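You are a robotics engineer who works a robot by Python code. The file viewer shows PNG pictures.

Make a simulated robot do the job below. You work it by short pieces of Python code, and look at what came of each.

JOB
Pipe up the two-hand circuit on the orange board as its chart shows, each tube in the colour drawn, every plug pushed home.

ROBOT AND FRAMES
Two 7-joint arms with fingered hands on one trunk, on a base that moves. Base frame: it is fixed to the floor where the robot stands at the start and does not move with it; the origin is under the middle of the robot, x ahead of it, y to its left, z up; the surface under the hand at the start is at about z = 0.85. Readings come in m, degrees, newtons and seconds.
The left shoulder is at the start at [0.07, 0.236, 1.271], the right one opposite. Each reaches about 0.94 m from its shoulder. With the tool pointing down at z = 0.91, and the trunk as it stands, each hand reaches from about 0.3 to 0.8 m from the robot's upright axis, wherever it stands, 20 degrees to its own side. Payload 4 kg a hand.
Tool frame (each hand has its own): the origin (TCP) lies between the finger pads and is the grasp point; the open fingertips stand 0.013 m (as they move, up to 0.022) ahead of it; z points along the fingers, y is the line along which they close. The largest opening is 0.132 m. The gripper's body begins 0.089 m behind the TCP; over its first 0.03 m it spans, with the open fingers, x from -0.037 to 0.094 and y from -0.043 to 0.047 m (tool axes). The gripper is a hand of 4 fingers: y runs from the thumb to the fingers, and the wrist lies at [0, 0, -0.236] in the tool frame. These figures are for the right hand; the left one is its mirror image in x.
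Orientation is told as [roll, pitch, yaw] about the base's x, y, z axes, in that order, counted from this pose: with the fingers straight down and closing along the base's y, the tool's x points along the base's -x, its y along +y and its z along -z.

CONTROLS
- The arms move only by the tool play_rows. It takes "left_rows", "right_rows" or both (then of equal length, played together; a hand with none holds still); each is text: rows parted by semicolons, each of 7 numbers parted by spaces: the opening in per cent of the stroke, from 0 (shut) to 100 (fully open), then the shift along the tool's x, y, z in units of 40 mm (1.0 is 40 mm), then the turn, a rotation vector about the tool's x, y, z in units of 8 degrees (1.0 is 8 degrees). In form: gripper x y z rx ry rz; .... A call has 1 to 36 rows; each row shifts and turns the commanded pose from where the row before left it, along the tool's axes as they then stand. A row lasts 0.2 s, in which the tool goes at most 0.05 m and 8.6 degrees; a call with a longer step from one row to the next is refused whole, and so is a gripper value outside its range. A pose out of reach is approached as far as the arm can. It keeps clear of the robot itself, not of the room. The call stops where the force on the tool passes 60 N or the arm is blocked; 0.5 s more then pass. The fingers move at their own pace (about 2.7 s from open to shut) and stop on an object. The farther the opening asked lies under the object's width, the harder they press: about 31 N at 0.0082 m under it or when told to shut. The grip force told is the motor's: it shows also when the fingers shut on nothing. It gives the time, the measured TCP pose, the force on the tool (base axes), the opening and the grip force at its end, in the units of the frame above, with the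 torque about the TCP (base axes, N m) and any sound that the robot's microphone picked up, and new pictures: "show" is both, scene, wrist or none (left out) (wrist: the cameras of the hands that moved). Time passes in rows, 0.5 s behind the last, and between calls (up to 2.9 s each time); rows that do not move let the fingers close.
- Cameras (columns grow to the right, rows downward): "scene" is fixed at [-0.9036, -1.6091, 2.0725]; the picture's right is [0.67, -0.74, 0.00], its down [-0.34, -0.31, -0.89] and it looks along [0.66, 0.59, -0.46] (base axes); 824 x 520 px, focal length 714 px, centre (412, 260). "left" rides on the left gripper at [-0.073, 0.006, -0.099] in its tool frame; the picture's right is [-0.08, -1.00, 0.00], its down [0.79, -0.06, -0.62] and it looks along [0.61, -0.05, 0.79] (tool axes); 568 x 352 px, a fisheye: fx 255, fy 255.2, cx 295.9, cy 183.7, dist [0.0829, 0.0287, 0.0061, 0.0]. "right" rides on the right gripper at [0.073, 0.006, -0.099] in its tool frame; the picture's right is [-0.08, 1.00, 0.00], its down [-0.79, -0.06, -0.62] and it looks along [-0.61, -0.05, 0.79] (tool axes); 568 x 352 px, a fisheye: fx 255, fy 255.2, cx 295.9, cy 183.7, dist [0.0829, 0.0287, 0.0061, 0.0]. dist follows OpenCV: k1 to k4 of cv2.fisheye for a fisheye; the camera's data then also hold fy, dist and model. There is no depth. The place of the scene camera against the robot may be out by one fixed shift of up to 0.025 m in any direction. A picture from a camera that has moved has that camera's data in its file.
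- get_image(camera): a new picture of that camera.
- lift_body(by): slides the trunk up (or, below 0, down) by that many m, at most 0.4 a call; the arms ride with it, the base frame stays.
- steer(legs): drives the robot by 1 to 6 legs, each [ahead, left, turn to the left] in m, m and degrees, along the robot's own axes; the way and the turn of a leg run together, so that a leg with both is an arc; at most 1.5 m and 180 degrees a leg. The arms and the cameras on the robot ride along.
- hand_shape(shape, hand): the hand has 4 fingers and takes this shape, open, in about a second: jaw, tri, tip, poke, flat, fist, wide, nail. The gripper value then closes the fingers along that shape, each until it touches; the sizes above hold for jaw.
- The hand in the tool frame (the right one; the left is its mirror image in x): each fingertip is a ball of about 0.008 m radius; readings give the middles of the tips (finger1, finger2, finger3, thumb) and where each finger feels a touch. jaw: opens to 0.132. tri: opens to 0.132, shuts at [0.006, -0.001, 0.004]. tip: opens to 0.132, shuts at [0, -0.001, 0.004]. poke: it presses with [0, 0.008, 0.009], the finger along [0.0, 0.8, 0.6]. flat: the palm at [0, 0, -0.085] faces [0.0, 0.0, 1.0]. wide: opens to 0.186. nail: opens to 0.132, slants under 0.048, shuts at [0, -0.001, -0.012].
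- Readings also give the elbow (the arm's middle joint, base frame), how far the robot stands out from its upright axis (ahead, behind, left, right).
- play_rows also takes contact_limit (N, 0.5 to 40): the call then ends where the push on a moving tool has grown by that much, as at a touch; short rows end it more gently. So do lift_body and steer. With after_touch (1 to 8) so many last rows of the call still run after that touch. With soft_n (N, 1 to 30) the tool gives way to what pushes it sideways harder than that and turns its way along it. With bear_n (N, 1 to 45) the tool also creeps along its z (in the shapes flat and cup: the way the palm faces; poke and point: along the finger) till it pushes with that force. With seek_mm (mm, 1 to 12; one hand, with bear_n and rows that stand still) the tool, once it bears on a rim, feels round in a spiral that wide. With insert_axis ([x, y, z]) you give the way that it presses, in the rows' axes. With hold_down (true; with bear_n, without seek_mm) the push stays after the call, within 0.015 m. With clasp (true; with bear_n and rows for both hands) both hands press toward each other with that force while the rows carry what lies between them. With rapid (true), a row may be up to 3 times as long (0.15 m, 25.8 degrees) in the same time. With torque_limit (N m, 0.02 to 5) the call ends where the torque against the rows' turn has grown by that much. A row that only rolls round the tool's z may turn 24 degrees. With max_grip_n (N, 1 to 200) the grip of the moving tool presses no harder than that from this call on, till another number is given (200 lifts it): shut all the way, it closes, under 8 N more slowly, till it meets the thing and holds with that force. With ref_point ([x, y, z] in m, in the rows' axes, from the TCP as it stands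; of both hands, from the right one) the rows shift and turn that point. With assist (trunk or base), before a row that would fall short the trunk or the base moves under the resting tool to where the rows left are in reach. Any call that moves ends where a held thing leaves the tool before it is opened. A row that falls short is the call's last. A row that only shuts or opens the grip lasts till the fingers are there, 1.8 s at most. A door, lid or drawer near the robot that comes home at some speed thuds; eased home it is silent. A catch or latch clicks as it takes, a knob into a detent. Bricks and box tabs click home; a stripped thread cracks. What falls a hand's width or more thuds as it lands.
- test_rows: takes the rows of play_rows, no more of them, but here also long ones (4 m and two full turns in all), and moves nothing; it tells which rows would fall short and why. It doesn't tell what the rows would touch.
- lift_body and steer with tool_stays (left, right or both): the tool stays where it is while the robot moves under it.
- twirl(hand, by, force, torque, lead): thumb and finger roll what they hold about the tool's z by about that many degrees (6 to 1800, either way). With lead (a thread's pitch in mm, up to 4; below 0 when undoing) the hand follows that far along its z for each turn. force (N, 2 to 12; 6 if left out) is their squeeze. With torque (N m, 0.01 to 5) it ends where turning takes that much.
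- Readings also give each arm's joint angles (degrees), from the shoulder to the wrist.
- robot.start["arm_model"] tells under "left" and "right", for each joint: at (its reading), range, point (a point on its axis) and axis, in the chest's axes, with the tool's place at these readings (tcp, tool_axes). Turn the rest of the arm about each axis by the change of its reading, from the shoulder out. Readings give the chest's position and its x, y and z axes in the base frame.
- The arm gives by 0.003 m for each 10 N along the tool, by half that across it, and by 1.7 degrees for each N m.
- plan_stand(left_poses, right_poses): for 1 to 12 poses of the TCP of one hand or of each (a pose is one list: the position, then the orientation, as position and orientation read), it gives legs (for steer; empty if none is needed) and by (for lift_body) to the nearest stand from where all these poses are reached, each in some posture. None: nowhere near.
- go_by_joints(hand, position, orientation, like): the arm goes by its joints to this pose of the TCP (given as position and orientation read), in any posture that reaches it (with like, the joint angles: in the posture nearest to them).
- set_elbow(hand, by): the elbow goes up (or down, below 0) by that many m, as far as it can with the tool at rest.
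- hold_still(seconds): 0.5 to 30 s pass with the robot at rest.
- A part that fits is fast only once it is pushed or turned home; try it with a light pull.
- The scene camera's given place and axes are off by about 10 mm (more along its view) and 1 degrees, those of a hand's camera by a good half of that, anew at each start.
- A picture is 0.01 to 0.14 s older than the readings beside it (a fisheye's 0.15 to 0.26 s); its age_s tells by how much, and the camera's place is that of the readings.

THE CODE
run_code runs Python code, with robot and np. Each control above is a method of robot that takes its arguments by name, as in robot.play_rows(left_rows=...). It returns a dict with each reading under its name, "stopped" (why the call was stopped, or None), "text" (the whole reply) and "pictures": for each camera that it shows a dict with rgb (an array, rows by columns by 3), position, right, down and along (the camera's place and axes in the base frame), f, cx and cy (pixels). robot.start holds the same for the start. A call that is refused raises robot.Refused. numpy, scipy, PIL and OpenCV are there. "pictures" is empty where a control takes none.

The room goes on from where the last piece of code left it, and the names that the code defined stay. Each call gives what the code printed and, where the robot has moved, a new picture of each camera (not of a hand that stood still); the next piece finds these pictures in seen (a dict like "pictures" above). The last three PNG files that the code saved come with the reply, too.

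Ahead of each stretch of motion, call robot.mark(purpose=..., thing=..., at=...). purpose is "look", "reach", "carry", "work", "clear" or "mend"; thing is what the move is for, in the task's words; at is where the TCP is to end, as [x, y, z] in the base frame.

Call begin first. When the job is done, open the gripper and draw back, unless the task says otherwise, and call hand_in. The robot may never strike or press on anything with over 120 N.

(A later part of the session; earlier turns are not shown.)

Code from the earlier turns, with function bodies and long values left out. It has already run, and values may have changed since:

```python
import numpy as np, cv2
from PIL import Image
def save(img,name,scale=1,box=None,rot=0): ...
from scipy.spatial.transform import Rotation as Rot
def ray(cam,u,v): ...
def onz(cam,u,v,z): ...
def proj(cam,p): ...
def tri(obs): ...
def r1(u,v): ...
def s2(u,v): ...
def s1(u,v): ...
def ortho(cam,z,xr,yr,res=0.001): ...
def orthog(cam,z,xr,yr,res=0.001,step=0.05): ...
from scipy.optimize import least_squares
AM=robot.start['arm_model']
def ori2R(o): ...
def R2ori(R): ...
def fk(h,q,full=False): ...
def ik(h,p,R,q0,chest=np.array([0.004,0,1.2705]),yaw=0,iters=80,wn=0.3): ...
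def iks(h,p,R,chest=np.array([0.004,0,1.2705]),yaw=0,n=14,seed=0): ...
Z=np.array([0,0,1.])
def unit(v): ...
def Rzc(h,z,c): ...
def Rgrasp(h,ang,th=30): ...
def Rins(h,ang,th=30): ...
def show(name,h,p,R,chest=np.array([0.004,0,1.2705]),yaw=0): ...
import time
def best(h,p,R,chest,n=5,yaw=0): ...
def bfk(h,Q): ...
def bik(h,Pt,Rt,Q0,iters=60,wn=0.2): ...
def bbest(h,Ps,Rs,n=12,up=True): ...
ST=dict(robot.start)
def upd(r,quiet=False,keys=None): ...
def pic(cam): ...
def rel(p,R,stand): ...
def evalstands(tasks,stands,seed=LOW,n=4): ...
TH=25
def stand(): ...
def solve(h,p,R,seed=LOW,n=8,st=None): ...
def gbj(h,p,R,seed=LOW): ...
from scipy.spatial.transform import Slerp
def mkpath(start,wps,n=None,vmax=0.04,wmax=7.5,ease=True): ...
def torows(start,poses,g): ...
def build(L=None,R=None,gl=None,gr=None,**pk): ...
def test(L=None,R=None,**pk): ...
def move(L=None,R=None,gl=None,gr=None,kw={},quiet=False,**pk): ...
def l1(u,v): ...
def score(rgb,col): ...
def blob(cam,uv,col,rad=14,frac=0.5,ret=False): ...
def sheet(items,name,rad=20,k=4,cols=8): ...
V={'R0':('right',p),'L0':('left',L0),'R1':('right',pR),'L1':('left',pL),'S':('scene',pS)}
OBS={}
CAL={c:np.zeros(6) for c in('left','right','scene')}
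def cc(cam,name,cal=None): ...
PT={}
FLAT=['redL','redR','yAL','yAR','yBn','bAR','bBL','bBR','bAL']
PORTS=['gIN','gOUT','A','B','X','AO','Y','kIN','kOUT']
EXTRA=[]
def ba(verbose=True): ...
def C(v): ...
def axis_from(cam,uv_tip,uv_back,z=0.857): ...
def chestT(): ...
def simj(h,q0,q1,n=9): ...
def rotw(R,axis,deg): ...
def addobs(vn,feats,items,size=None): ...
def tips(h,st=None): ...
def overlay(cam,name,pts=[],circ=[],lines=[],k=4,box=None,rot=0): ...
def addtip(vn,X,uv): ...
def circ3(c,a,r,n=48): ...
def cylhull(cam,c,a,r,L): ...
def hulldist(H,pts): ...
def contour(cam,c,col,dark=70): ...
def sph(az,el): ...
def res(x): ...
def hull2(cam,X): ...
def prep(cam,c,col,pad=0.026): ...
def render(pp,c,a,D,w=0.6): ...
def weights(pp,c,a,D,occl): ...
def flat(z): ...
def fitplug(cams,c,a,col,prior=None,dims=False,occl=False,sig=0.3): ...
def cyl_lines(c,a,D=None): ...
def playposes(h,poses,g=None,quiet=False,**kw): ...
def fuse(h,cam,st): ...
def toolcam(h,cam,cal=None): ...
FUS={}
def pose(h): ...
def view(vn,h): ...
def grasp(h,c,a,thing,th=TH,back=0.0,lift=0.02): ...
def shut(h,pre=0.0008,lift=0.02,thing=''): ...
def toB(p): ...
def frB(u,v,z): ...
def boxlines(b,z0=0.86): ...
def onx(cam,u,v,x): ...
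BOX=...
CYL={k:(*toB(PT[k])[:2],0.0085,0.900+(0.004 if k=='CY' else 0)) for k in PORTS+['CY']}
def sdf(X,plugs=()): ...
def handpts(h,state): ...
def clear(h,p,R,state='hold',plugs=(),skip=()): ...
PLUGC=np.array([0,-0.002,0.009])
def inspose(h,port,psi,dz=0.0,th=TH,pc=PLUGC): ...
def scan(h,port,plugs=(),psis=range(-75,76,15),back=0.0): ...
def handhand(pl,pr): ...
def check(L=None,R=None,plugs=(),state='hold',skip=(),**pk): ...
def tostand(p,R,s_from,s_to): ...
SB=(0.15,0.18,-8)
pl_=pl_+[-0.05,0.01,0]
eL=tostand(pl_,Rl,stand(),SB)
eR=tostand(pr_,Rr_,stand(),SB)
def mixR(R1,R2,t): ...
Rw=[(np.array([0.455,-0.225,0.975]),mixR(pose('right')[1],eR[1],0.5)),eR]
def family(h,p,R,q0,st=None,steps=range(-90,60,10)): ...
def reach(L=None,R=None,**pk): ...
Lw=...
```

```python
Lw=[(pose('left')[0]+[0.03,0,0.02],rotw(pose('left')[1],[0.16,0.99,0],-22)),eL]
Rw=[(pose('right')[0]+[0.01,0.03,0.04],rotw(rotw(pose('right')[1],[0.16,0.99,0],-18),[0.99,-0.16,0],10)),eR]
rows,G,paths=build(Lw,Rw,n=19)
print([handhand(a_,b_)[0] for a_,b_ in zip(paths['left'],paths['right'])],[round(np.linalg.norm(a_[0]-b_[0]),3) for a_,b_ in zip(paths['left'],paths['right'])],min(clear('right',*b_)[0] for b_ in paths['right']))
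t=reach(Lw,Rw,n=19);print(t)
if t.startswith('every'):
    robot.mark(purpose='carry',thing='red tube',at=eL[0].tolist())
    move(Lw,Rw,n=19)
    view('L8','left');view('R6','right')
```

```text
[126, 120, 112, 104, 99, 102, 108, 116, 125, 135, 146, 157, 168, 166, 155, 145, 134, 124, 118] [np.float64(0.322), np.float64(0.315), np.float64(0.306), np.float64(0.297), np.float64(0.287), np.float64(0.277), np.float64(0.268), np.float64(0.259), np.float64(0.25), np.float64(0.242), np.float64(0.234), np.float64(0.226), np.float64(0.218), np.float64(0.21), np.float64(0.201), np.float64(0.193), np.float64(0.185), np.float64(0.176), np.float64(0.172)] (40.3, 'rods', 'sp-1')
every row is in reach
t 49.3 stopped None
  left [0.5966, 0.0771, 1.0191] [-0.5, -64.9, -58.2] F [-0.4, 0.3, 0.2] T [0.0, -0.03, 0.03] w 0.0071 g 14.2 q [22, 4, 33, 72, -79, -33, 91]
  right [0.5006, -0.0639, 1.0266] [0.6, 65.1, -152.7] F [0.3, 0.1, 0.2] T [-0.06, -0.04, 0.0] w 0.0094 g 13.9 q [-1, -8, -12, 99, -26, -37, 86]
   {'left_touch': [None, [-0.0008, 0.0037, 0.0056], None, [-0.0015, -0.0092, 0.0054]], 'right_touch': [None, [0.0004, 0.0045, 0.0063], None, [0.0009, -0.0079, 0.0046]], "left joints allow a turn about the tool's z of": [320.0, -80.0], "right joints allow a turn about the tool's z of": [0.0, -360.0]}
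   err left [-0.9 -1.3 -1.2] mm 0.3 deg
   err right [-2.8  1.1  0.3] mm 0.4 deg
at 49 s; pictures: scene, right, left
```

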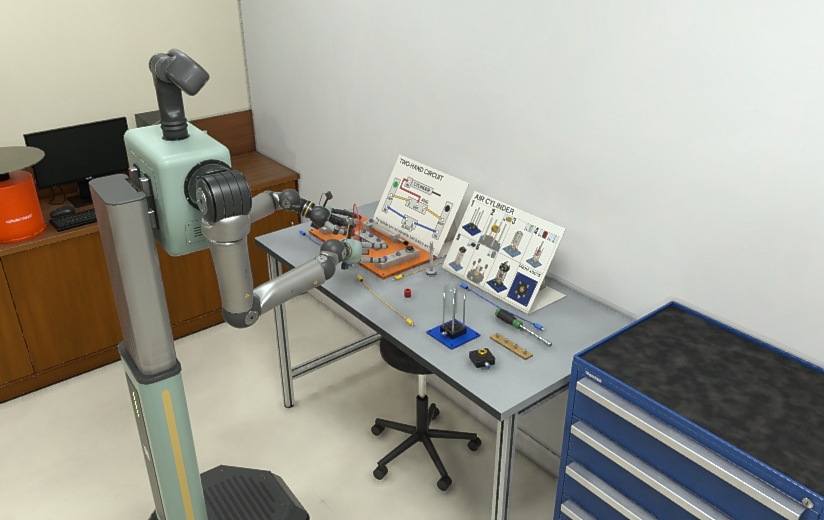

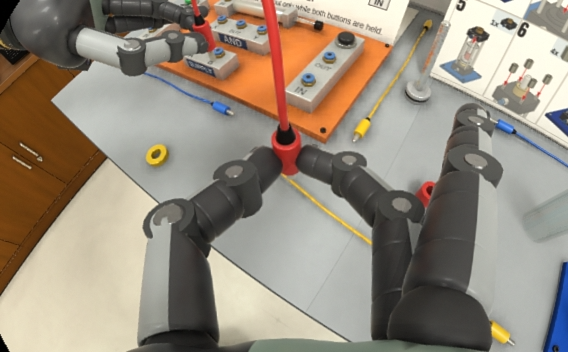

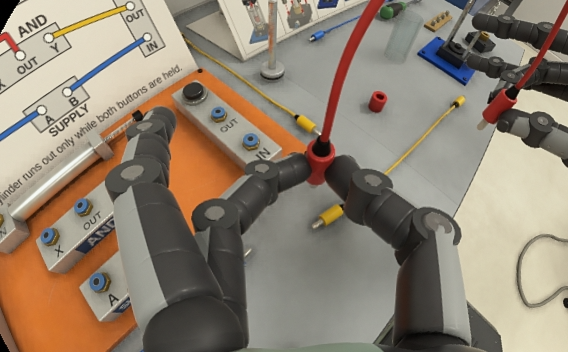

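```python
AX={h:np.array([(1 if h=='left' else -1)*np.cos(np.radians(TH)),0,np.sin(np.radians(TH))]) for h in('left','right')}
HELD={}
def inhand(h,own,col,other=None,back=0.0,name='o',apr=3.0):
    cam=C(own);pt,Rt=cam['tool'];ft=cam['ft']
    c0=np.array([0,(ft[1,1]+ft[3,1])/2,0.009])+AX[h]*back
    def prior(c,a):
        ct=Rt.T@(c-pt);at=Rt.T@a;return np.r_[(ct-c0)/[0.003,0.003,0.003],(at-AX[h])/np.radians(apr)]
    cams=[cam]+([C(other)] if other else [])
    c,a,D,sd=fitplug(cams,pt+Rt@c0,Rt@AX[h],col,prior=prior,occl=True)
    ct=Rt.T@(c-pt);at=Rt.T@a;print(h,'c',(ct*1000).round(1),'a',at.round(3),'pitch',np.degrees(np.arcsin(at[2])).round(1),'side',np.degrees(np.arcsin(at[1])).round(1),'tip',((ct+at*0.028)*1000).round(1),'sd',sd.round(2))
    tiles=[]
    for cm in cams:
        u,v=proj(cm,c).round().astype(int);u=np.clip(u,45,523);v=np.clip(v,45,307);overlay(cm,'tmp.jpg',[c],[],cyl_lines(c,a),box=(u-45,v-45,u+45,v+45),k=7);tiles.append(np.array(Image.open('tmp.jpg')))
    Image.fromarray(np.hstack(tiles)).save(name+'.png')
    return ct,at
for h,own,oth in (('left','L8','R6'),('right','R6','L8')):
    inhand(h,own,'red',name='a');HELD[h]=inhand(h,own,'red',oth,name='o'+h)
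```

```text
left c [ 2.6 -4.5 14.8] a [ 0.924 -0.009  0.383] pitch 22.5 side -0.5 tip [28.5 -4.8 25.6] sd [0.08 0.23 0.37 0.13 0.15]
left c [-1.4 -3.6  8.9] a [ 0.903 -0.026  0.428] pitch 25.4 side -1.5 tip [23.9 -4.4 20.8] sd [0.05 0.05 0.06 0.09 0.13]
right c [ 0.6 -2.  12.2] a [-0.922 -0.01   0.386] pitch 22.7 side -0.6 tip [-25.2  -2.3  23. ] sd [0.18 0.12 0.33 0.13 0.14]
right c [ 3.7 -1.6  7.8] a [-0.908 -0.003  0.418] pitch 24.7 side -0.2 tip [-21.8  -1.7  19.5] sd [0.04 0.05 0.05 0.09 0.1 ]
at 49 s; pictures: oleft.png, a.png, oright.png
```

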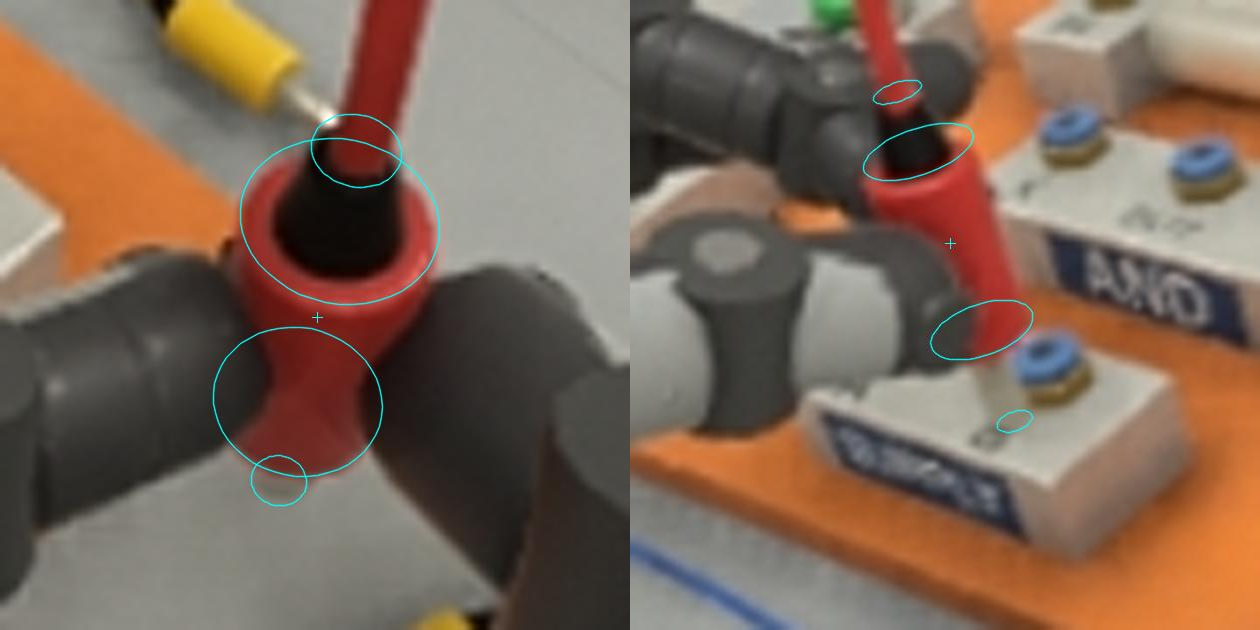

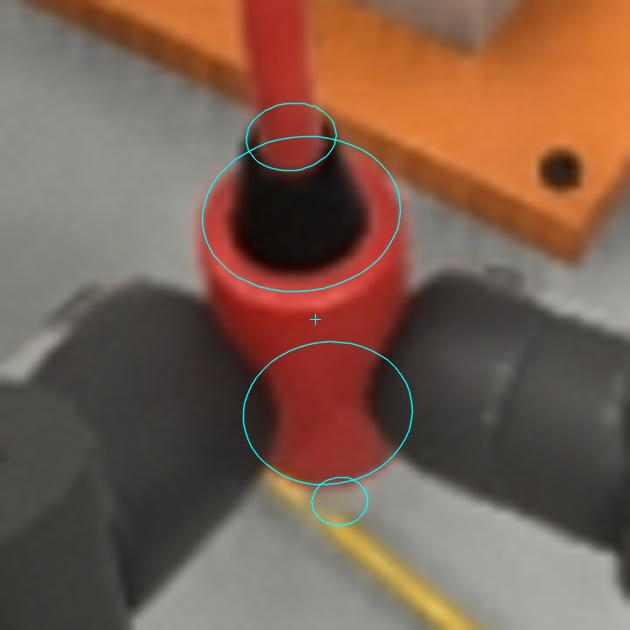

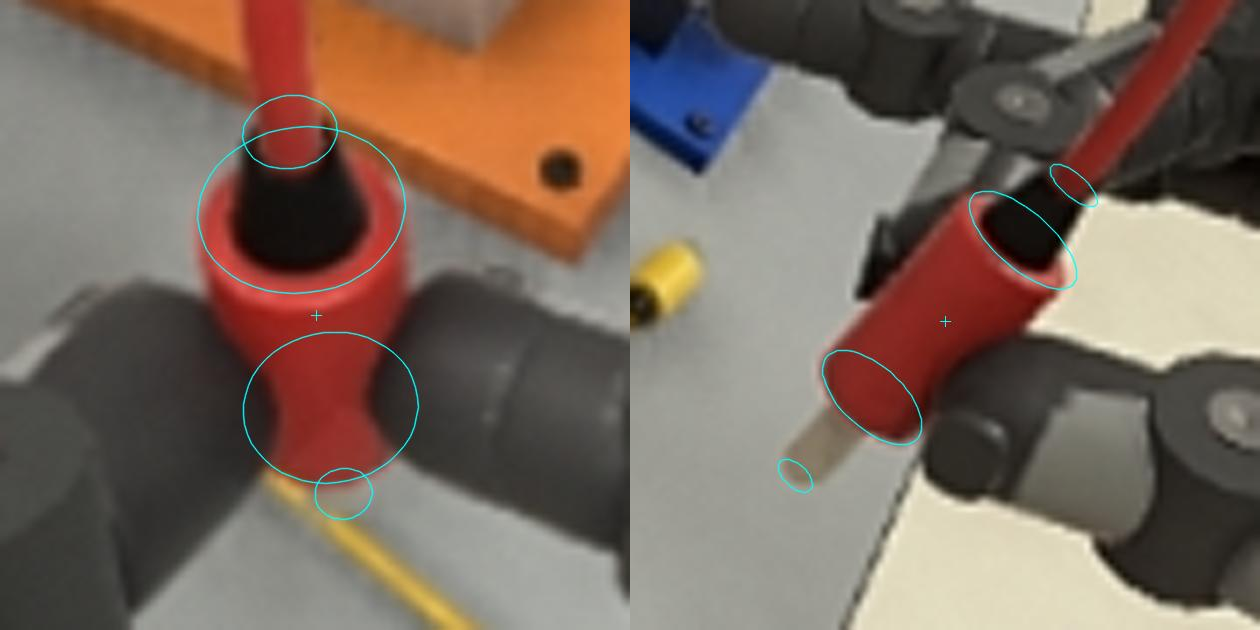

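```python
def drive(to,**kw):
    x,y,a,_=stand();turn=to[2]-a;t=np.radians(a+turn/2);d=np.array([to[0]-x,to[1]-y])
    leg=[float(d@[np.cos(t),np.sin(t)]),float(d@[-np.sin(t),np.cos(t)]),float(turn)];print('leg',np.round(leg,3))
    r=upd(robot.steer(legs=[leg],**kw));print(stand());return r
robot.mark(purpose='carry',thing='red tube',at=pl_.tolist())
drive(SB)
view('L9','left');view('R7','right')
items=[]
addobs('L9',['CY','X','AO','Y','kOUT','green'],items);addobs('R7',['CY','X','AO','Y','kOUT','kIN','A','B','green','gOUT'],items)
sheet(items,'sh.png')
```

```text
leg [0.215 0.21  4.6  ]
t 51.9 stopped None
  left [0.8371, 0.3047, 1.0192] [-0.7, -65.0, -53.5] F [0.1, 1.0, 0.1] T [0.0, -0.02, 0.0] w 0.0071 g 14.2 q [22, 4, 33, 72, -79, -33, 91]
  right [0.7535, 0.1562, 1.0264] [0.7, 65.1, -148.1] F [0.3, 1.3, 0.6] T [-0.01, -0.01, 0.0] w 0.0094 g 14.0 q [-1, -8, -12, 99, -26, -37, 86]
   {'left_touch': [None, [-0.0009, 0.0044, 0.0064], None, [-0.0007, -0.0083, 0.0064]], 'right_touch': [None, [0.0004, 0.0056, 0.0056], None, [0.0008, -0.0083, 0.0054]]}
(0.1481, 0.18, -7.6, 1.4394)
at 52 s; pictures: scene, right, left, sh.png
```

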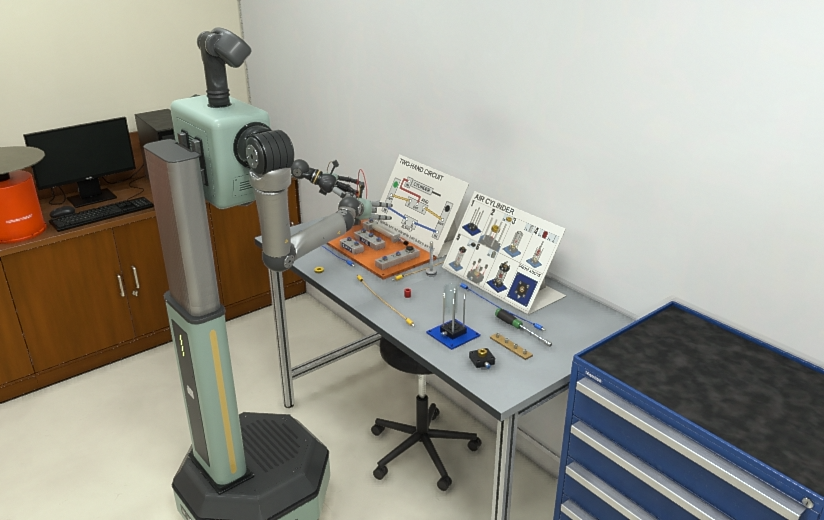

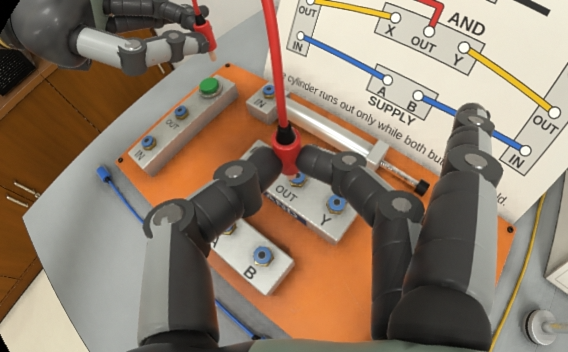

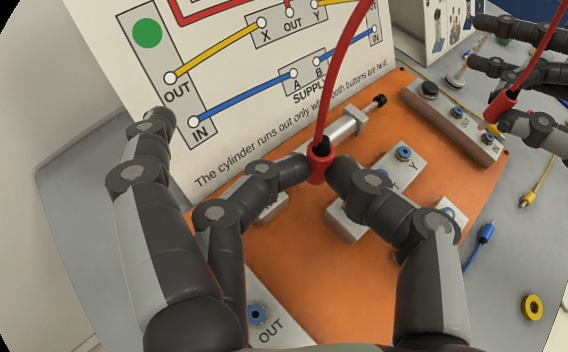

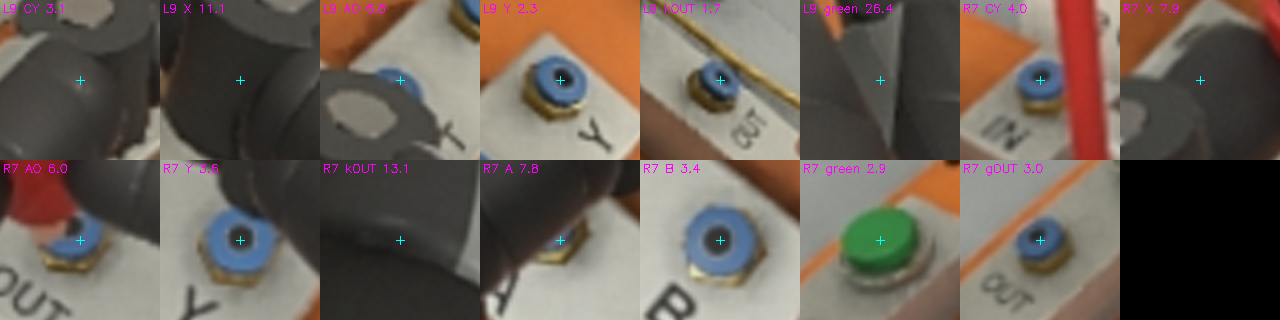

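```python
for k in [('L9','CY'),('L9','X'),('L9','AO'),('L9','green'),('R7','X'),('R7','AO'),('R7','kOUT'),('R7','A'),('R7','Y')]: OBS.pop(k,None)
items=[]
addobs('L9',['gOUT'],items);addobs('R7',['gIN'],items)
addobs('L8',['kIN','kOUT','X','AO','A','rcyl'],items);addobs('R6',['kIN','kOUT','X','AO','Y','B','ring'],items)
sheet(items,'sh.png')
VO={}
def C(v):
    cam=cc(V[v][1],V[v][0])
    if v in VO: cam=shiftcam(cam,VO[v])
    return cam
def shiftcam(cam,x):
    o=dict(cam);Rd=Rot.from_rotvec(x[3:]).as_matrix();piv=cam['tool'][0] if 'tool' in cam else cam['position']
    o.update(position=piv+Rd@(cam['position']-piv)+x[:3],right=Rd@cam['right'],down=Rd@cam['down'],along=Rd@cam['along'])
    if 'tool' in cam:o['tool']=(piv+x[:3],Rd@cam['tool'][1])
    return o
def ba(verbose=True):
    from scipy.sparse import lil_matrix
    names=sorted({f for v,f in OBS});cn=['left','right','scene'];vs=[v for v in V if V[v][0]!='scene' and any(k[0]==v for k in OBS)]
    nP=3*len(names)
    x0=np.r_[np.concatenate([CAL[c] for c in cn]),np.ravel([PT[f] for f in names]),np.ravel([VO.get(v,np.zeros(6)) for v in vs]),0.857,0.8976]
    keys=list(OBS);byv={}
    for v,f in keys: byv.setdefault(v,[]).append(f)
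    keys=[(v,f) for v in byv for f in byv[v]];ob=np.array([OBS[k] for k in keys])
    def res(x,det=False):
        cal={c:x[6*i:6*i+6] for i,c in enumerate(cn)};X=dict(zip(names,x[18:18+nP].reshape(-1,3)));vo=dict(zip(vs,x[18+nP:-2].reshape(-1,6)))
        e=[]
        for v in byv:
            cam=cc(V[v][1],V[v][0],cal)
            if v in vo:cam=shiftcam(cam,vo[v])
            e.append(proj(cam,np.array([X[f] for f in byv[v]])))
        e=np.vstack(e)-ob
        if det:return cal,X,e,vo
        pr=[cal['left']/([.005]*3+[.008]*3),cal['right']/([.005]*3+[.008]*3),cal['scene']/([.02]*3+[.015]*3)]
        pr.append((x[18+nP:-2].reshape(-1,6)/([0.0007]*3+[0.0015]*3)).ravel())
        pr.append([(X[f][2]-x[-2])/0.0003 for f in names if f in FLAT]);pr.append([(X[f][2]-x[-1])/0.0002 for f in names if f in PORTS])
        pr.append([(X[f][2]-0.864)/0.005 for f in names if f[0]=='s'])
        for fn in EXTRA: pr.append(fn(cal,X,x))
        return np.concatenate([e.ravel()/0.3]+pr)
    x=x0.copy()
    for it in range(4):
        r=res(x);J=np.column_stack([(res(x+1e-6*e)-r)/1e-6 for e in np.eye(len(x))]);w=1/np.sqrt(1+(r/2.5)**2)
        H=(J*w[:,None]).T@J;x=x-np.linalg.solve(H,J.T@(w*r))
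    cal,X,e,vo=res(x,True);CAL.update(cal);PT.update(X);VO.update(vo);sd=np.sqrt(np.diag(np.linalg.inv(H)))
    if verbose:
        for i,c in enumerate(cn):print(c,(CAL[c][:3]*1000).round(1),np.degrees(CAL[c][3:]).round(2),'sd',(sd[6*i:6*i+3]*1000).round(1))
        print('zflat,zport',x[-2:],'rms',np.sqrt((e**2).mean()),'big',[(k,ee.round(1).tolist()) for k,ee in zip(keys,e) if np.abs(ee).max()>0.8])
        print({v:(VO[v][:3]*1000).round(1).tolist() for v in vs})
        print({f:PT[f].round(4).tolist() for f in names if f in PORTS+['CY']})
t0=time.time();ba();print(time.time()-t0)
```

```text
left [-7.9  2.3 -6.3] [ 0.12 -0.09 -0.25] sd [0.3 0.3 0.5]
right [-0.   4.4 -4. ] [-0.94  0.6   0.18] sd [0.4 0.4 0.5]
scene [-13.2  12.6 -20.7] [ 0.15 -0.42  0.12] sd [5.6 5.8 5.9]
zflat,zport [0.8573 0.8979] rms 0.16868540216002645 big []
{'R0': [-0.3, 0.9, -0.8], 'R1': [0.2, -0.0, 0.2], 'L1': [1.2, -0.1, 0.1], 'L2': [0.4, -0.5, 0.1], 'R2': [0.1, -0.3, 0.3], 'L3': [-1.3, 0.1, -0.4], 'L4': [-0.1, -0.0, -0.6], 'R3': [-0.6, -0.2, -0.1], 'L7': [-0.2, -0.4, -0.1], 'L8': [0.1, 0.7, 0.0], 'R6': [0.5, 0.1, 0.4], 'L9': [-0.2, 0.2, -0.1], 'R7': [-0.0, -0.3, 0.3]}
{'A': [0.7244, 0.2288, 0.8979], 'AO': [0.804, 0.1905, 0.898], 'B': [0.7163, 0.1795, 0.8978], 'CY': [0.9014, 0.2874, 0.8986], 'X': [0.8125, 0.2399, 0.8979], 'Y': [0.7968, 0.1415, 0.8978], 'gIN': [0.7607, 0.3917, 0.898], 'gOUT': [0.8203, 0.3817, 0.898], 'kIN': [0.7006, 0.0141, 0.898], 'kOUT': [0.7598, 0.0045, 0.898]}
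3.4226553440093994
at 52 s; pictures: sh.png
```

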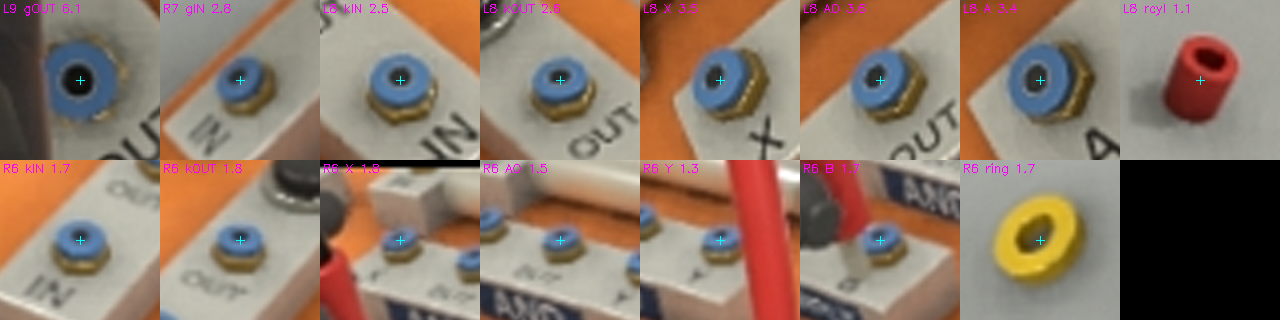

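```python
dv=unit(np.r_[(PT['gIN']+PT['gOUT']-PT['kIN']-PT['kOUT'])[:2],0]);du=np.array([dv[1],-dv[0],0]);BANG=np.degrees(np.arctan2(du[1],du[0]));O=np.r_[PT['AO'][:2],0]
print(BANG,{k:toB(PT[k]).round(4).tolist() for k in PORTS+['CY','green']})
Xs=[]
for ob in ([('L9',193.5,121.5),('R7',300.5,36)],[('L9',293,74),('R7',387.5,79.5),('L8',42,110)],[('L9',316,61),('R7',418,95.5),('L8',69,91.5)],[('L9',261,22),('R7',395,18)],[('R7',525,150),('L8',147,38)],[('R7',554,112),('L8',129.5,6)]):
    X,e=tri([(C(v),u,w) for v,u,w in ob]);print(toB(X),e);Xs.append(toB(X))
Xs=np.array(Xs+[[0.2748,0.1726,1.1154]]);co=np.linalg.lstsq(np.c_[np.ones(len(Xs)),Xs[:,1],Xs[:,2]-0.85],Xs[:,0],rcond=None)[0];print(co)
uc,vc=toB(PT['CY'])[:2]
BOX.update(CYb=(uc-0.016,uc+0.016,vc-0.015,vc+0.032,0.888),barrel=(uc-0.013,uc+0.013,-0.05,0.09,0.889),rod=(uc-0.008,uc+0.008,-0.115,-0.05,0.884))
CYL.update({k:(*toB(PT[k])[:2],0.0085,0.900) for k in PORTS+['CY']});g=toB(PT['green']);CYL.update(green=(g[0],g[1],0.014,0.903),black=(g[0],-g[1],0.014,0.903))
ZTOP=0.8995
def inspose(h,port,psi,dz=0.0,th=TH,pc=PLUGC):
    R=Rins(h,psi+BANG,th);return np.r_[PT[port][:2],ZTOP+0.013+dz]-R@pc,R
for psi in range(-52,-29,4):
    p,R=inspose('left','CY',psi,pc=HELD['left'][0]);print(psi,clear('left',p,R,'hold',(),['CY'])[:2],clear('left',p,R,'open',(),['CY'])[:2])
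for psi in range(20,56,6):
    p,R=inspose('right','AO',psi,pc=HELD['right'][0]);print(psi,clear('right',p,R,'hold',['CY'],['AO'])[:2],clear('right',p,R,'open',['CY'],['AO'])[:2])
Ls=sum([boxlines(b,0.864) for b in BOX.values()],[])+[circ3(frB(*CYL['green'][:2],0.903),Z,0.014)]
overlay(C('R7'),'o.png',[PT[k] for k in PORTS+['CY']],[],Ls,box=(110,20,440,300),k=3)
```

```text
-9.07191370410751 {'gIN': [-0.0745, 0.1918, 0.898], 'gOUT': [-0.0141, 0.1913, 0.898], 'A': [-0.0847, 0.0253, 0.8979], 'B': [-0.0848, -0.0248, 0.8978], 'X': [0.0006, 0.05, 0.8979], 'AO': [0.0, 0.0, 0.898], 'Y': [0.0006, -0.0495, 0.8978], 'kIN': [-0.0743, -0.1905, 0.898], 'kOUT': [-0.0143, -0.1907, 0.898], 'CY': [0.0809, 0.111, 0.8986], 'green': [0.0411, 0.1914, 0.8992]}
[0.1697 0.1236 0.9281] [[-0.2, -0.6], [-0.3, 0.4]]
[ 0.166  -0.0158  0.9198] [[-0.3, -1.1], [-0.5, 1.2], [-0.3, -0.0]]
[ 0.1669 -0.0595  0.9192] [[-0.1, -0.1], [0.3, 1.0], [-0.8, -0.0]]
[0.2019 0.0053 0.9826] [[-0.1, -0.4], [-0.2, 0.3]]
[ 0.1759 -0.1998  0.9234] [[-1.2, -0.2], [0.5, -0.7]]
[ 0.196  -0.198   0.9718] [[-1.1, -0.1], [0.4, -0.6]]
[ 0.1277 -0.0152  0.5613]
-52 [(-0.0, 'chart', 'sp-1'), (11.9, 'green', 'sp-1')] [(6.5, 'chart', 'sp+1'), (12.9, 'green', 'sp-1')]
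-48 [(4.1, 'chart', 'sp-1'), (9.8, 'green', 'sp-1')] [(11.0, 'chart', 'sp+1'), (11.2, 'green', 'sp-1')]
-44 [(7.9, 'green', 'sp-1'), (8.4, 'chart', 'sp-1')] [(9.6, 'green', 'sp-1'), (16.7, 'CYb', 'th')]
-40 [(5.9, 'green', 'sp-1'), (13.0, 'chart', 'sp-1')] [(8.2, 'green', 'sp-1'), (16.7, 'CYb', 'th')]
-36 [(4.1, 'green', 'sp-1'), (12.9, 'G', 'sp-1')] [(7.0, 'green', 'sp-1'), (15.8, 'G', 'sp-1')]
-32 [(2.4, 'green', 'sp-1'), (10.6, 'G', 'sp-1')] [(5.4, 'green', 'sp-1'), (13.7, 'G', 'sp-1')]
20 [(5.0, 'AND', 'sp-1'), (10.4, 'Y', 'mid')] [(6.9, 'Y', 'mid'), (14.2, 'AND', 'th')]
26 [(3.8, 'AND', 'sp-1'), (9.3, 'Y', 'mid')] [(6.5, 'Y', 'mid'), (14.2, 'AND', 'th')]
32 [(3.4, 'AND', 'sp-1'), (8.7, 'Y', 'mid')] [(6.5, 'Y', 'mid'), (14.2, 'AND', 'th')]
38 [(4.3, 'AND', 'sp-1'), (8.5, 'Y', 'mid')] [(6.7, 'Y', 'mid'), (14.2, 'AND', 'th')]
44 [(6.0, 'AND', 'sp-1'), (8.8, 'Y', 'mid')] [(7.5, 'Y', 'mid'), (14.2, 'AND', 'th')]
50 [(8.9, 'AND', 'sp-1'), (9.2, 'Y', 'mid')] [(8.5, 'rod', 'sp-1'), (9.0, 'Y', 'mid')]
at 52 s; pictures: o.png
```

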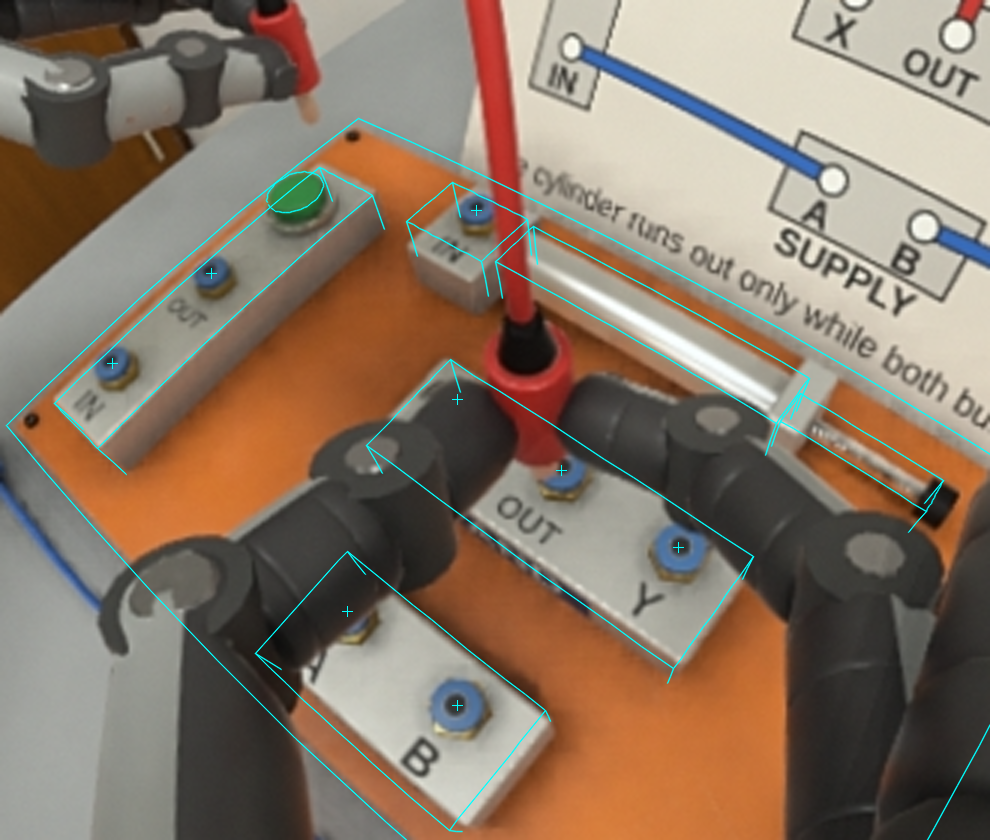

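```python
TIPL=0.028
def plugpose(h,port,psi,gap,off=(0,0)):
    """tool pose with the held plug upright and its tip gap above the port's top"""
    ct,at=HELD[h];R=Rins(h,psi+BANG,TH);a=R@at;ax=np.cross(a,-Z);R=Rot.from_rotvec(ax*np.arcsin(np.linalg.norm(ax))/max(np.linalg.norm(ax),1e-9)).as_matrix()@R
    tip=np.r_[PT[port][:2],ZTOP+gap]+off[0]*du+off[1]*dv
    return tip-R@(ct+at*TIPL),R
hl=plugpose('left','CY',-43,0.008);hr=plugpose('right','AO',42,0.045,(-0.01,-0.03))
Lw=[(hl[0]+[-0.012,0.003,0.04],hl[1]),hl];Rw=[hr]
check(Lw,Rw,skip=['CY'],n=7)
print(reach(L=Lw+[plugpose('left','CY',-43,-0.02)]))
```

```text
0 d 0.160 el [89, 89] (117, 'th', 'th') [(84.2, 'green', 'sp-1'), (103.7, 'Y', 'sp-1')]
1 d 0.165 el [89, 89] (118, 'th', 'th') [(79.9, 'green', 'sp-1'), (95.6, 'Y', 'sp-1')]
2 d 0.169 el [89, 89] (119, 'th', 'th') [(68.2, 'chart', 'sp-1'), (88.0, 'Y', 'sp-1')]
3 d 0.172 el [88, 89] (119, 'th', 'th') [(54.0, 'chart', 'sp-1'), (80.9, 'Y', 'sp-1')]
4 d 0.173 el [88, 89] (118, 'th', 'th') [(40.7, 'chart', 'sp-1'), (74.4, 'Y', 'sp-1')]
5 d 0.173 el [88, 89] (118, 'th', 'th') [(27.6, 'chart', 'sp-1'), (67.0, 'Y', 'mid')]
6 d 0.173 el [88, 89] (117, 'th', 'th') [(21.8, 'chart', 'sp-1'), (62.4, 'Y', 'mid')]
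every row is in reach
every row is in reach
at 52 s; pictures: scene
```

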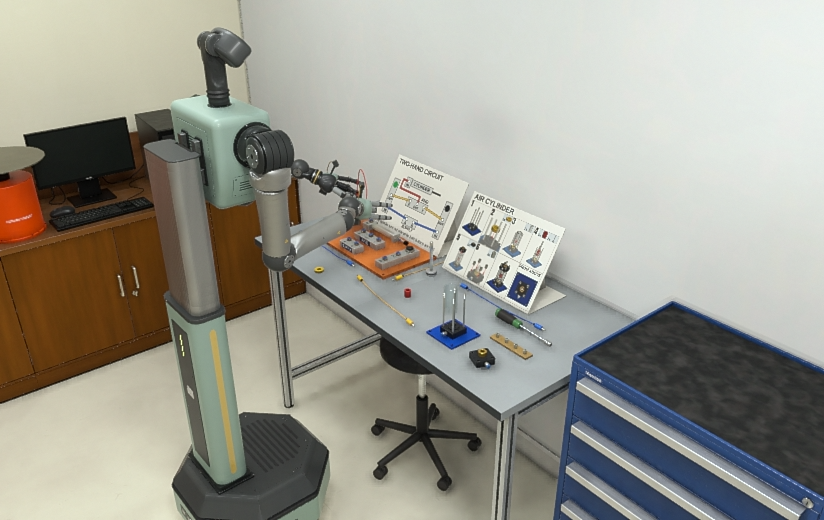

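```python
robot.mark(purpose='carry',thing='red plug to the cylinder IN port',at=hl[0].tolist())
move(Lw,Rw,n=7)
def both(tag):
    view('L'+tag,'left');view('R'+tag,'right');return {'left':'L'+tag,'right':'R'+tag}
def portlines(port):
    f=lambda X:np.r_[X,X[:1]];c=np.r_[PT[port][:2],ZTOP]
    return [f(circ3(c,Z,0.0065)),f(circ3(c,Z,0.0028))]
def look(h,vs,port,name='o.png',rad=40,k=8):
    pt,Rt=C(vs[h])['tool'];ct,at=HELD[h];c=pt+Rt@ct;a=Rt@at;tip=c+a*TIPL
    print('tip-port (u,v,z) mm',((toB(tip)-toB(np.r_[PT[port][:2],ZTOP]))*1000).round(1),'tilt',np.degrees([a@du,a@dv]).round(1))
    tiles=[]
    for hh in (h,'left' if h=='right' else 'right'):
        cm=C(vs[hh]);u,v=proj(cm,0.5*(tip+PT[port])).round().astype(int);u=int(np.clip(u,rad,568-rad));v=int(np.clip(v,rad,352-rad))
        overlay(cm,'tmp.jpg',[],[],cyl_lines(c,a)[::2]+portlines(port),box=(u-rad,v-rad,u+rad,v+rad),k=k);t=np.array(Image.open('tmp.jpg'))
        raw=cv2.resize(cm['rgb'][v-rad:v+rad,u-rad:u+rad],None,fx=k,fy=k,interpolation=cv2.INTER_CUBIC)
        tiles.append(np.vstack([t,raw]));print(hh,'box origin',u-rad,v-rad,'k',k)
    Image.fromarray(np.hstack(tiles)).save(name)
vs=both('10');look('left',vs,'CY',rad=32)
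```

```text
t 53.8 stopped None
  left [0.8984, 0.2957, 0.9387] [4.1, -64.4, -55.7] F [-0.2, 0.1, 1.0] T [-0.01, 0.0, -0.04] w 0.0068 g 14.2 q [31, 9, 24, 41, -60, -22, 68]
  right [0.7829, 0.1553, 0.9736] [0.6, 65.4, -146.7] F [-0.3, -0.9, 0.4] T [0.0, -0.02, -0.01] w 0.0094 g 14.2 q [5, -7, -10, 84, -27, -28, 84]
   {'left_touch': [None, [-0.0005, 0.0041, 0.0058], None, [-0.0013, -0.0088, 0.0066]], 'right_touch': [None, [0.0011, 0.0049, 0.0059], None, [0.0012, -0.0082, 0.0051]], "left joints allow a turn about the tool's z of": [360.0, -280.0], "right joints allow a turn about the tool's z of": [0.0, -360.0]}
   err left [-0.5 -0.7  0.6] mm 0.3 deg
   err right [-0.1 -1.2  1.2] mm 0.2 deg
tip-port (u,v,z) mm [-0.1 -0.3  8.3] tilt [0.  0.3]
left box origin 281 156 k 8
right box origin 218 36 k 8
at 54 s; pictures: scene, right, left, o.png
```

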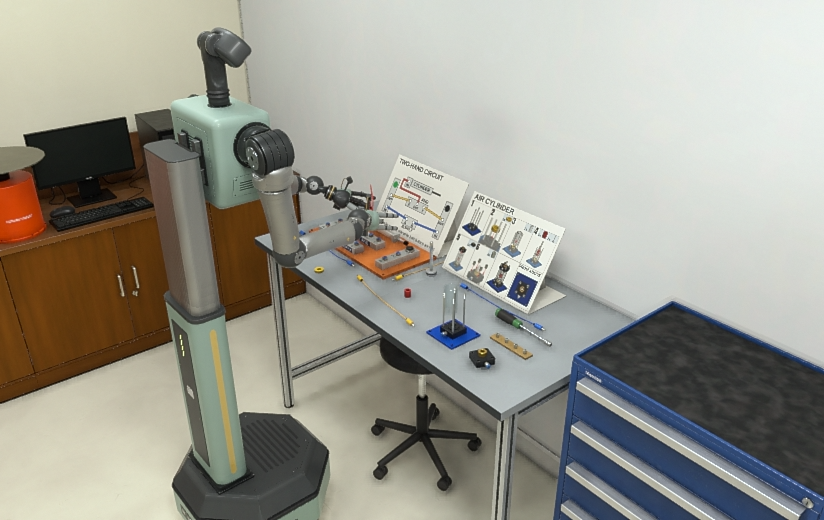

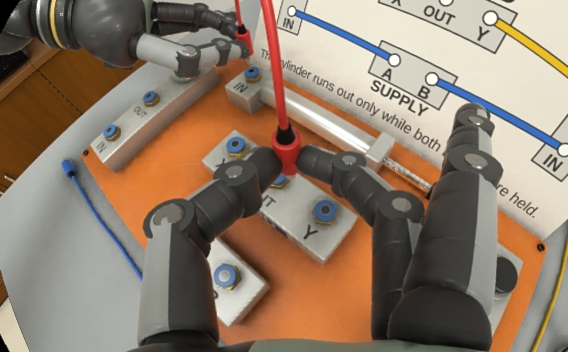

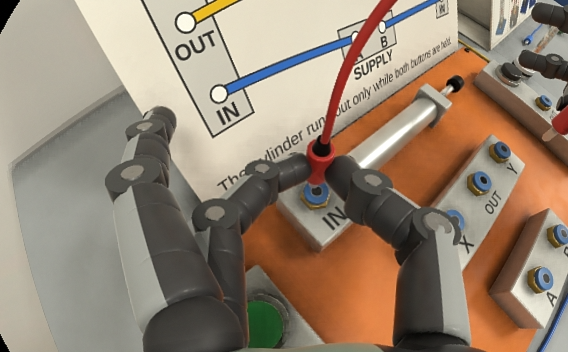

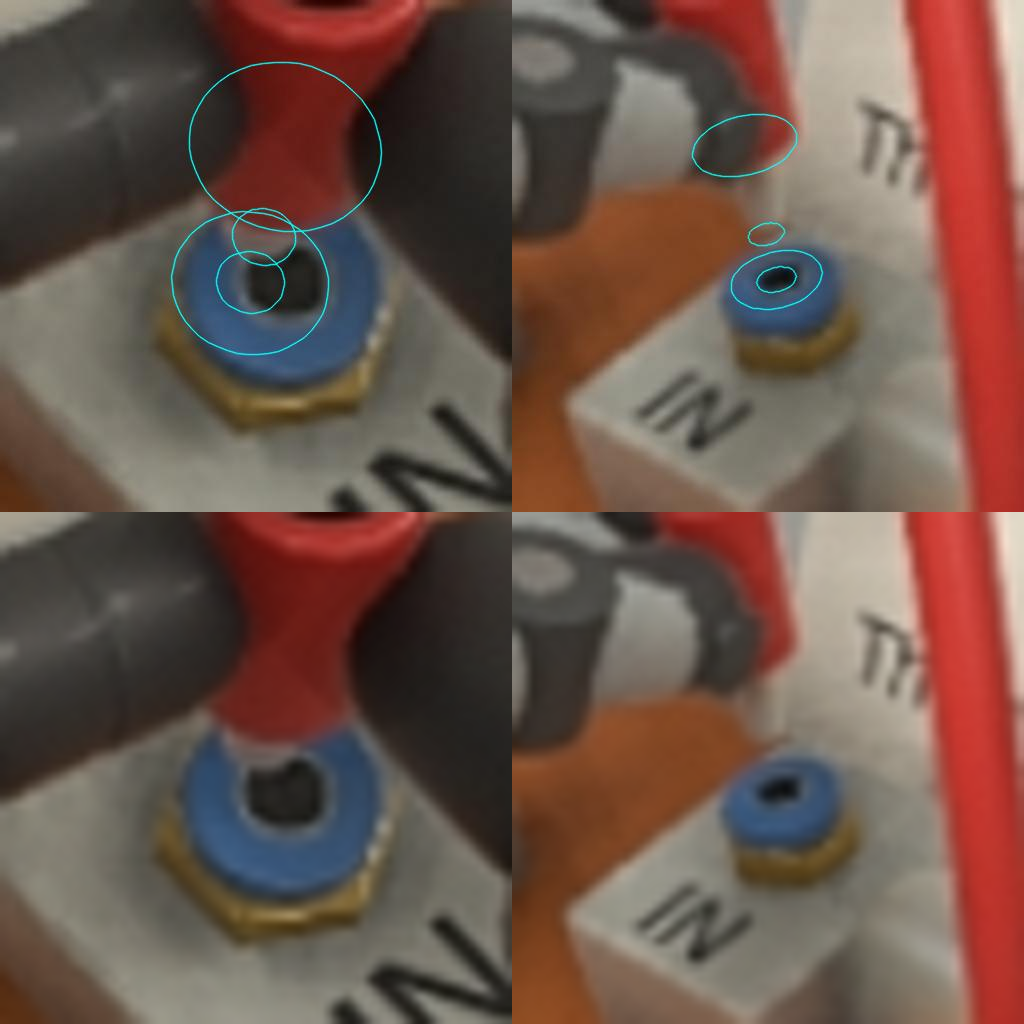

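```python
PD=dict(R=0.008,r=0.0037,h=0.003)
def fitport(cam,port,mask=None,dims=False):
    c=np.r_[PT[port][:2],ZTOP];D=dict(PD)
    uv=proj(cam,c);d=np.linalg.norm(c-cam['position']);rad=int(max(7,cam['f']*1.15/d*0.016))
    u,v=int(round(uv[0])),int(round(uv[1]));u0,u1,v0,v1=max(0,u-rad),min(568,u+rad+1),max(0,v-rad),min(352,v+rad+1)
    rgb=cam['rgb'][v0:v1,u0:u1];sc=score(rgb,'blue');yy,xx=np.mgrid[v0:v1,u0:u1];pts=np.c_[xx.ravel(),yy.ravel()].astype(float)
    W=np.ones(len(pts),bool)
    if mask is not None:
        for X in mask: W&=hulldist(hull2(cam,X),pts)>1.2
    fg=np.percentile(sc.ravel()[W],93);m=np.clip((sc-0.15*fg)/(0.6*fg),0,1).ravel()
    grey=(rgb.max(-1)<100)&(np.abs(sc)<0.04);n,lab=cv2.connectedComponents(grey.astype(np.uint8))
    edge=set(np.r_[lab[0],lab[-1],lab[:,0],lab[:,-1]])-{0};big=np.isin(lab,list(edge))
    big=cv2.morphologyEx(big.astype(np.uint8),cv2.MORPH_OPEN,np.ones((4,4)))
    W&=~(cv2.dilate(big,np.ones((3,3))).ravel()>0)
    pts,m=pts[W],m[W]
    def res(x,w):
        c2=c+np.r_[x[:2]/1e3,0];R_,r_=(D['R']+x[2]/1e3,D['r']+x[3]/1e3) if dims else (D['R'],D['r'])
        do=hulldist(hull2(cam,np.r_[circ3(c2,Z,R_,24),circ3(c2-Z*D['h'],Z,R_,24)]),pts);di=hulldist(hull2(cam,circ3(c2,Z,r_,24)),pts)
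        return 1/(1+np.exp(np.clip(do/w*2,-30,30)))/(1+np.exp(np.clip(-di/w*2,-30,30)))-m
    x=np.zeros(4 if dims else 2)
    for w in (3,3,2,2,1.2,1.2,0.8,0.8,0.8,0.8):
        r=res(x,w);J=np.column_stack([(res(x+0.03*e,w)-r)/0.03 for e in np.eye(len(x))]);dx=-np.linalg.solve(J.T@J+0.01*np.eye(len(x)),J.T@r);x+=dx*min(1,1.5/np.abs(dx).max())
    return c+np.r_[x[:2]/1e3,0],x
def heldmask(h,cam):
    pt,Rt=cam['tool'];ct,at=HELD[h];c=pt+Rt@ct;a=Rt@at
    return [np.r_[circ3(c+a*0.013,a,0.007),circ3(c-a*0.013,a,0.007)],np.r_[circ3(c+a*0.013,a,0.003),circ3(c+a*TIPL,a,0.003)]]
cam=C(vs['left'])
for port in ('CY','AO','Y','A'): print(port,fitport(cam,port,heldmask('left',cam),dims=True))
print(onz(cam,316.3,190.9,ZTOP))
cam=C(vs['right'])
for port in ('CY','X','Y','B','gOUT'): print(port,fitport(cam,port,dims=True))
print(onz(cam,250.9,70.1,ZTOP))
```

```text
CY (array([0.8993, 0.2854, 0.8995]), array([-2.0393, -2.0023,  0.0365,  0.3531]))
AO (array([0.802 , 0.1885, 0.8995]), array([-2.0197, -2.0104, -0.0159, -0.221 ]))
Y (array([0.7942, 0.1394, 0.8995]), array([-2.6005, -2.0849, -0.5471, -0.6041]))
A (array([0.7212, 0.2271, 0.8995]), array([-3.2256, -1.6827,  0.0427,  0.2702]))
[0.8991 0.2855 0.8995]
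CY (array([0.9011, 0.2863, 0.8995]), array([-0.2908, -1.141 , -0.004 , -2.601 ]))
X (array([0.812 , 0.24  , 0.8995]), array([-0.5265,  0.1367,  0.1392, -0.4612]))
Y (array([0.7957, 0.1401, 0.8995]), array([-1.1395, -1.3648,  0.134 ,  0.2256]))
B (array([0.715 , 0.1789, 0.8995]), array([-1.3338, -0.5567,  0.1373,  0.4342]))
gOUT (array([0.8199, 0.3818, 0.8995]), array([-0.4159,  0.1517,  0.1084, -1.9617]))
[0.902  0.2874 0.8995]
at 54 s; pictures: none, as the robot has not moved
```

```python
def align(h,vs,port):
    cam=C(vs[h]);pp,x=fitport(cam,port,heldmask(h,cam));pt,Rt=cam['tool'];ct,at=HELD[h];tip=pt+Rt@(ct+at*TIPL)
    print('port seen',pp,'tip',tip,'need',((pp-tip)*1000).round(1));FUS[h]=(ST['t'],(pt,Rt));return pp-tip
def tipz(h):
    pt,Rt=pose(h);ct,at=HELD[h];return ((pt+Rt@(ct+at*TIPL))[2]-ZTOP)*1000
d=align('left',vs,'CY');p0,R0_=pose('left');p1=p0+d
robot.mark(purpose='work',thing='red plug into the cylinder IN port',at=(p1-[0,0,0.015]).tolist())
poses=[(p1+[0,0,z/1000],R0_) for z in (5,3,1.5,0,-1.5,-3,-5,-7,-9,-11,-12.5,-14,-15,-16)]
r=playposes('left',poses,contact_limit=6);print(tipz('left'),r['text'].split('\n')[-3:])
vs=both('11');look('left',vs,'CY',rad=32)
```

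```text
port seen [0.8992 0.2855 0.8995] tip [0.9012 0.2871 0.9078] need [-2.  -1.6 -8.3]
t 56.7 stopped stopped in row 12 (left hand): the force on the tool changed by as much as was asked; the commanded pose now lies on the row's line, as far along as the tool got
  left [0.8962, 0.2972, 0.9214] [3.9, -64.6, -55.5] F [-2.5, 4.0, 2.7] T [0.0, 0.02, -0.01] w 0.0053 g 31.0 q [32, 10, 24, 34, -59, -19, 65]
   {'left_touch': [None, [-0.0043, 0.0024, 0.0114], None, [-0.0052, -0.0116, 0.0112]], 'right_touch': [None, [0.0006, 0.0048, 0.0063], None, [0.0011, -0.0077, 0.0054]], "left joints allow a turn about the tool's z of": [360.0, -280.0], 'stopped in row 12 (left hand)': "the force on the tool changed by as much as was asked; the commanded pose now lies on the row's line, as far along as the tool got"}
-8.700183352246205 ['chest position: [0.1522, 0.1829, 1.4402]', 'chest axes: [[0.9911, -0.1333, -0.0025], [0.1333, 0.9911, -0.0013], [0.0026, 0.001, 1.0]]', "stopped in row 12 (left hand): the force on the tool changed by as much as was asked; the commanded pose now lies on the row's line, as far along as the tool got"]
tip-port (u,v,z) mm [-2.5  0.8 -8.9] tilt [0.  0.1]
left box origin 281 148 k 8
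right box origin 219 43 k 8
at 57 s; pictures: scene, left, o.png
```

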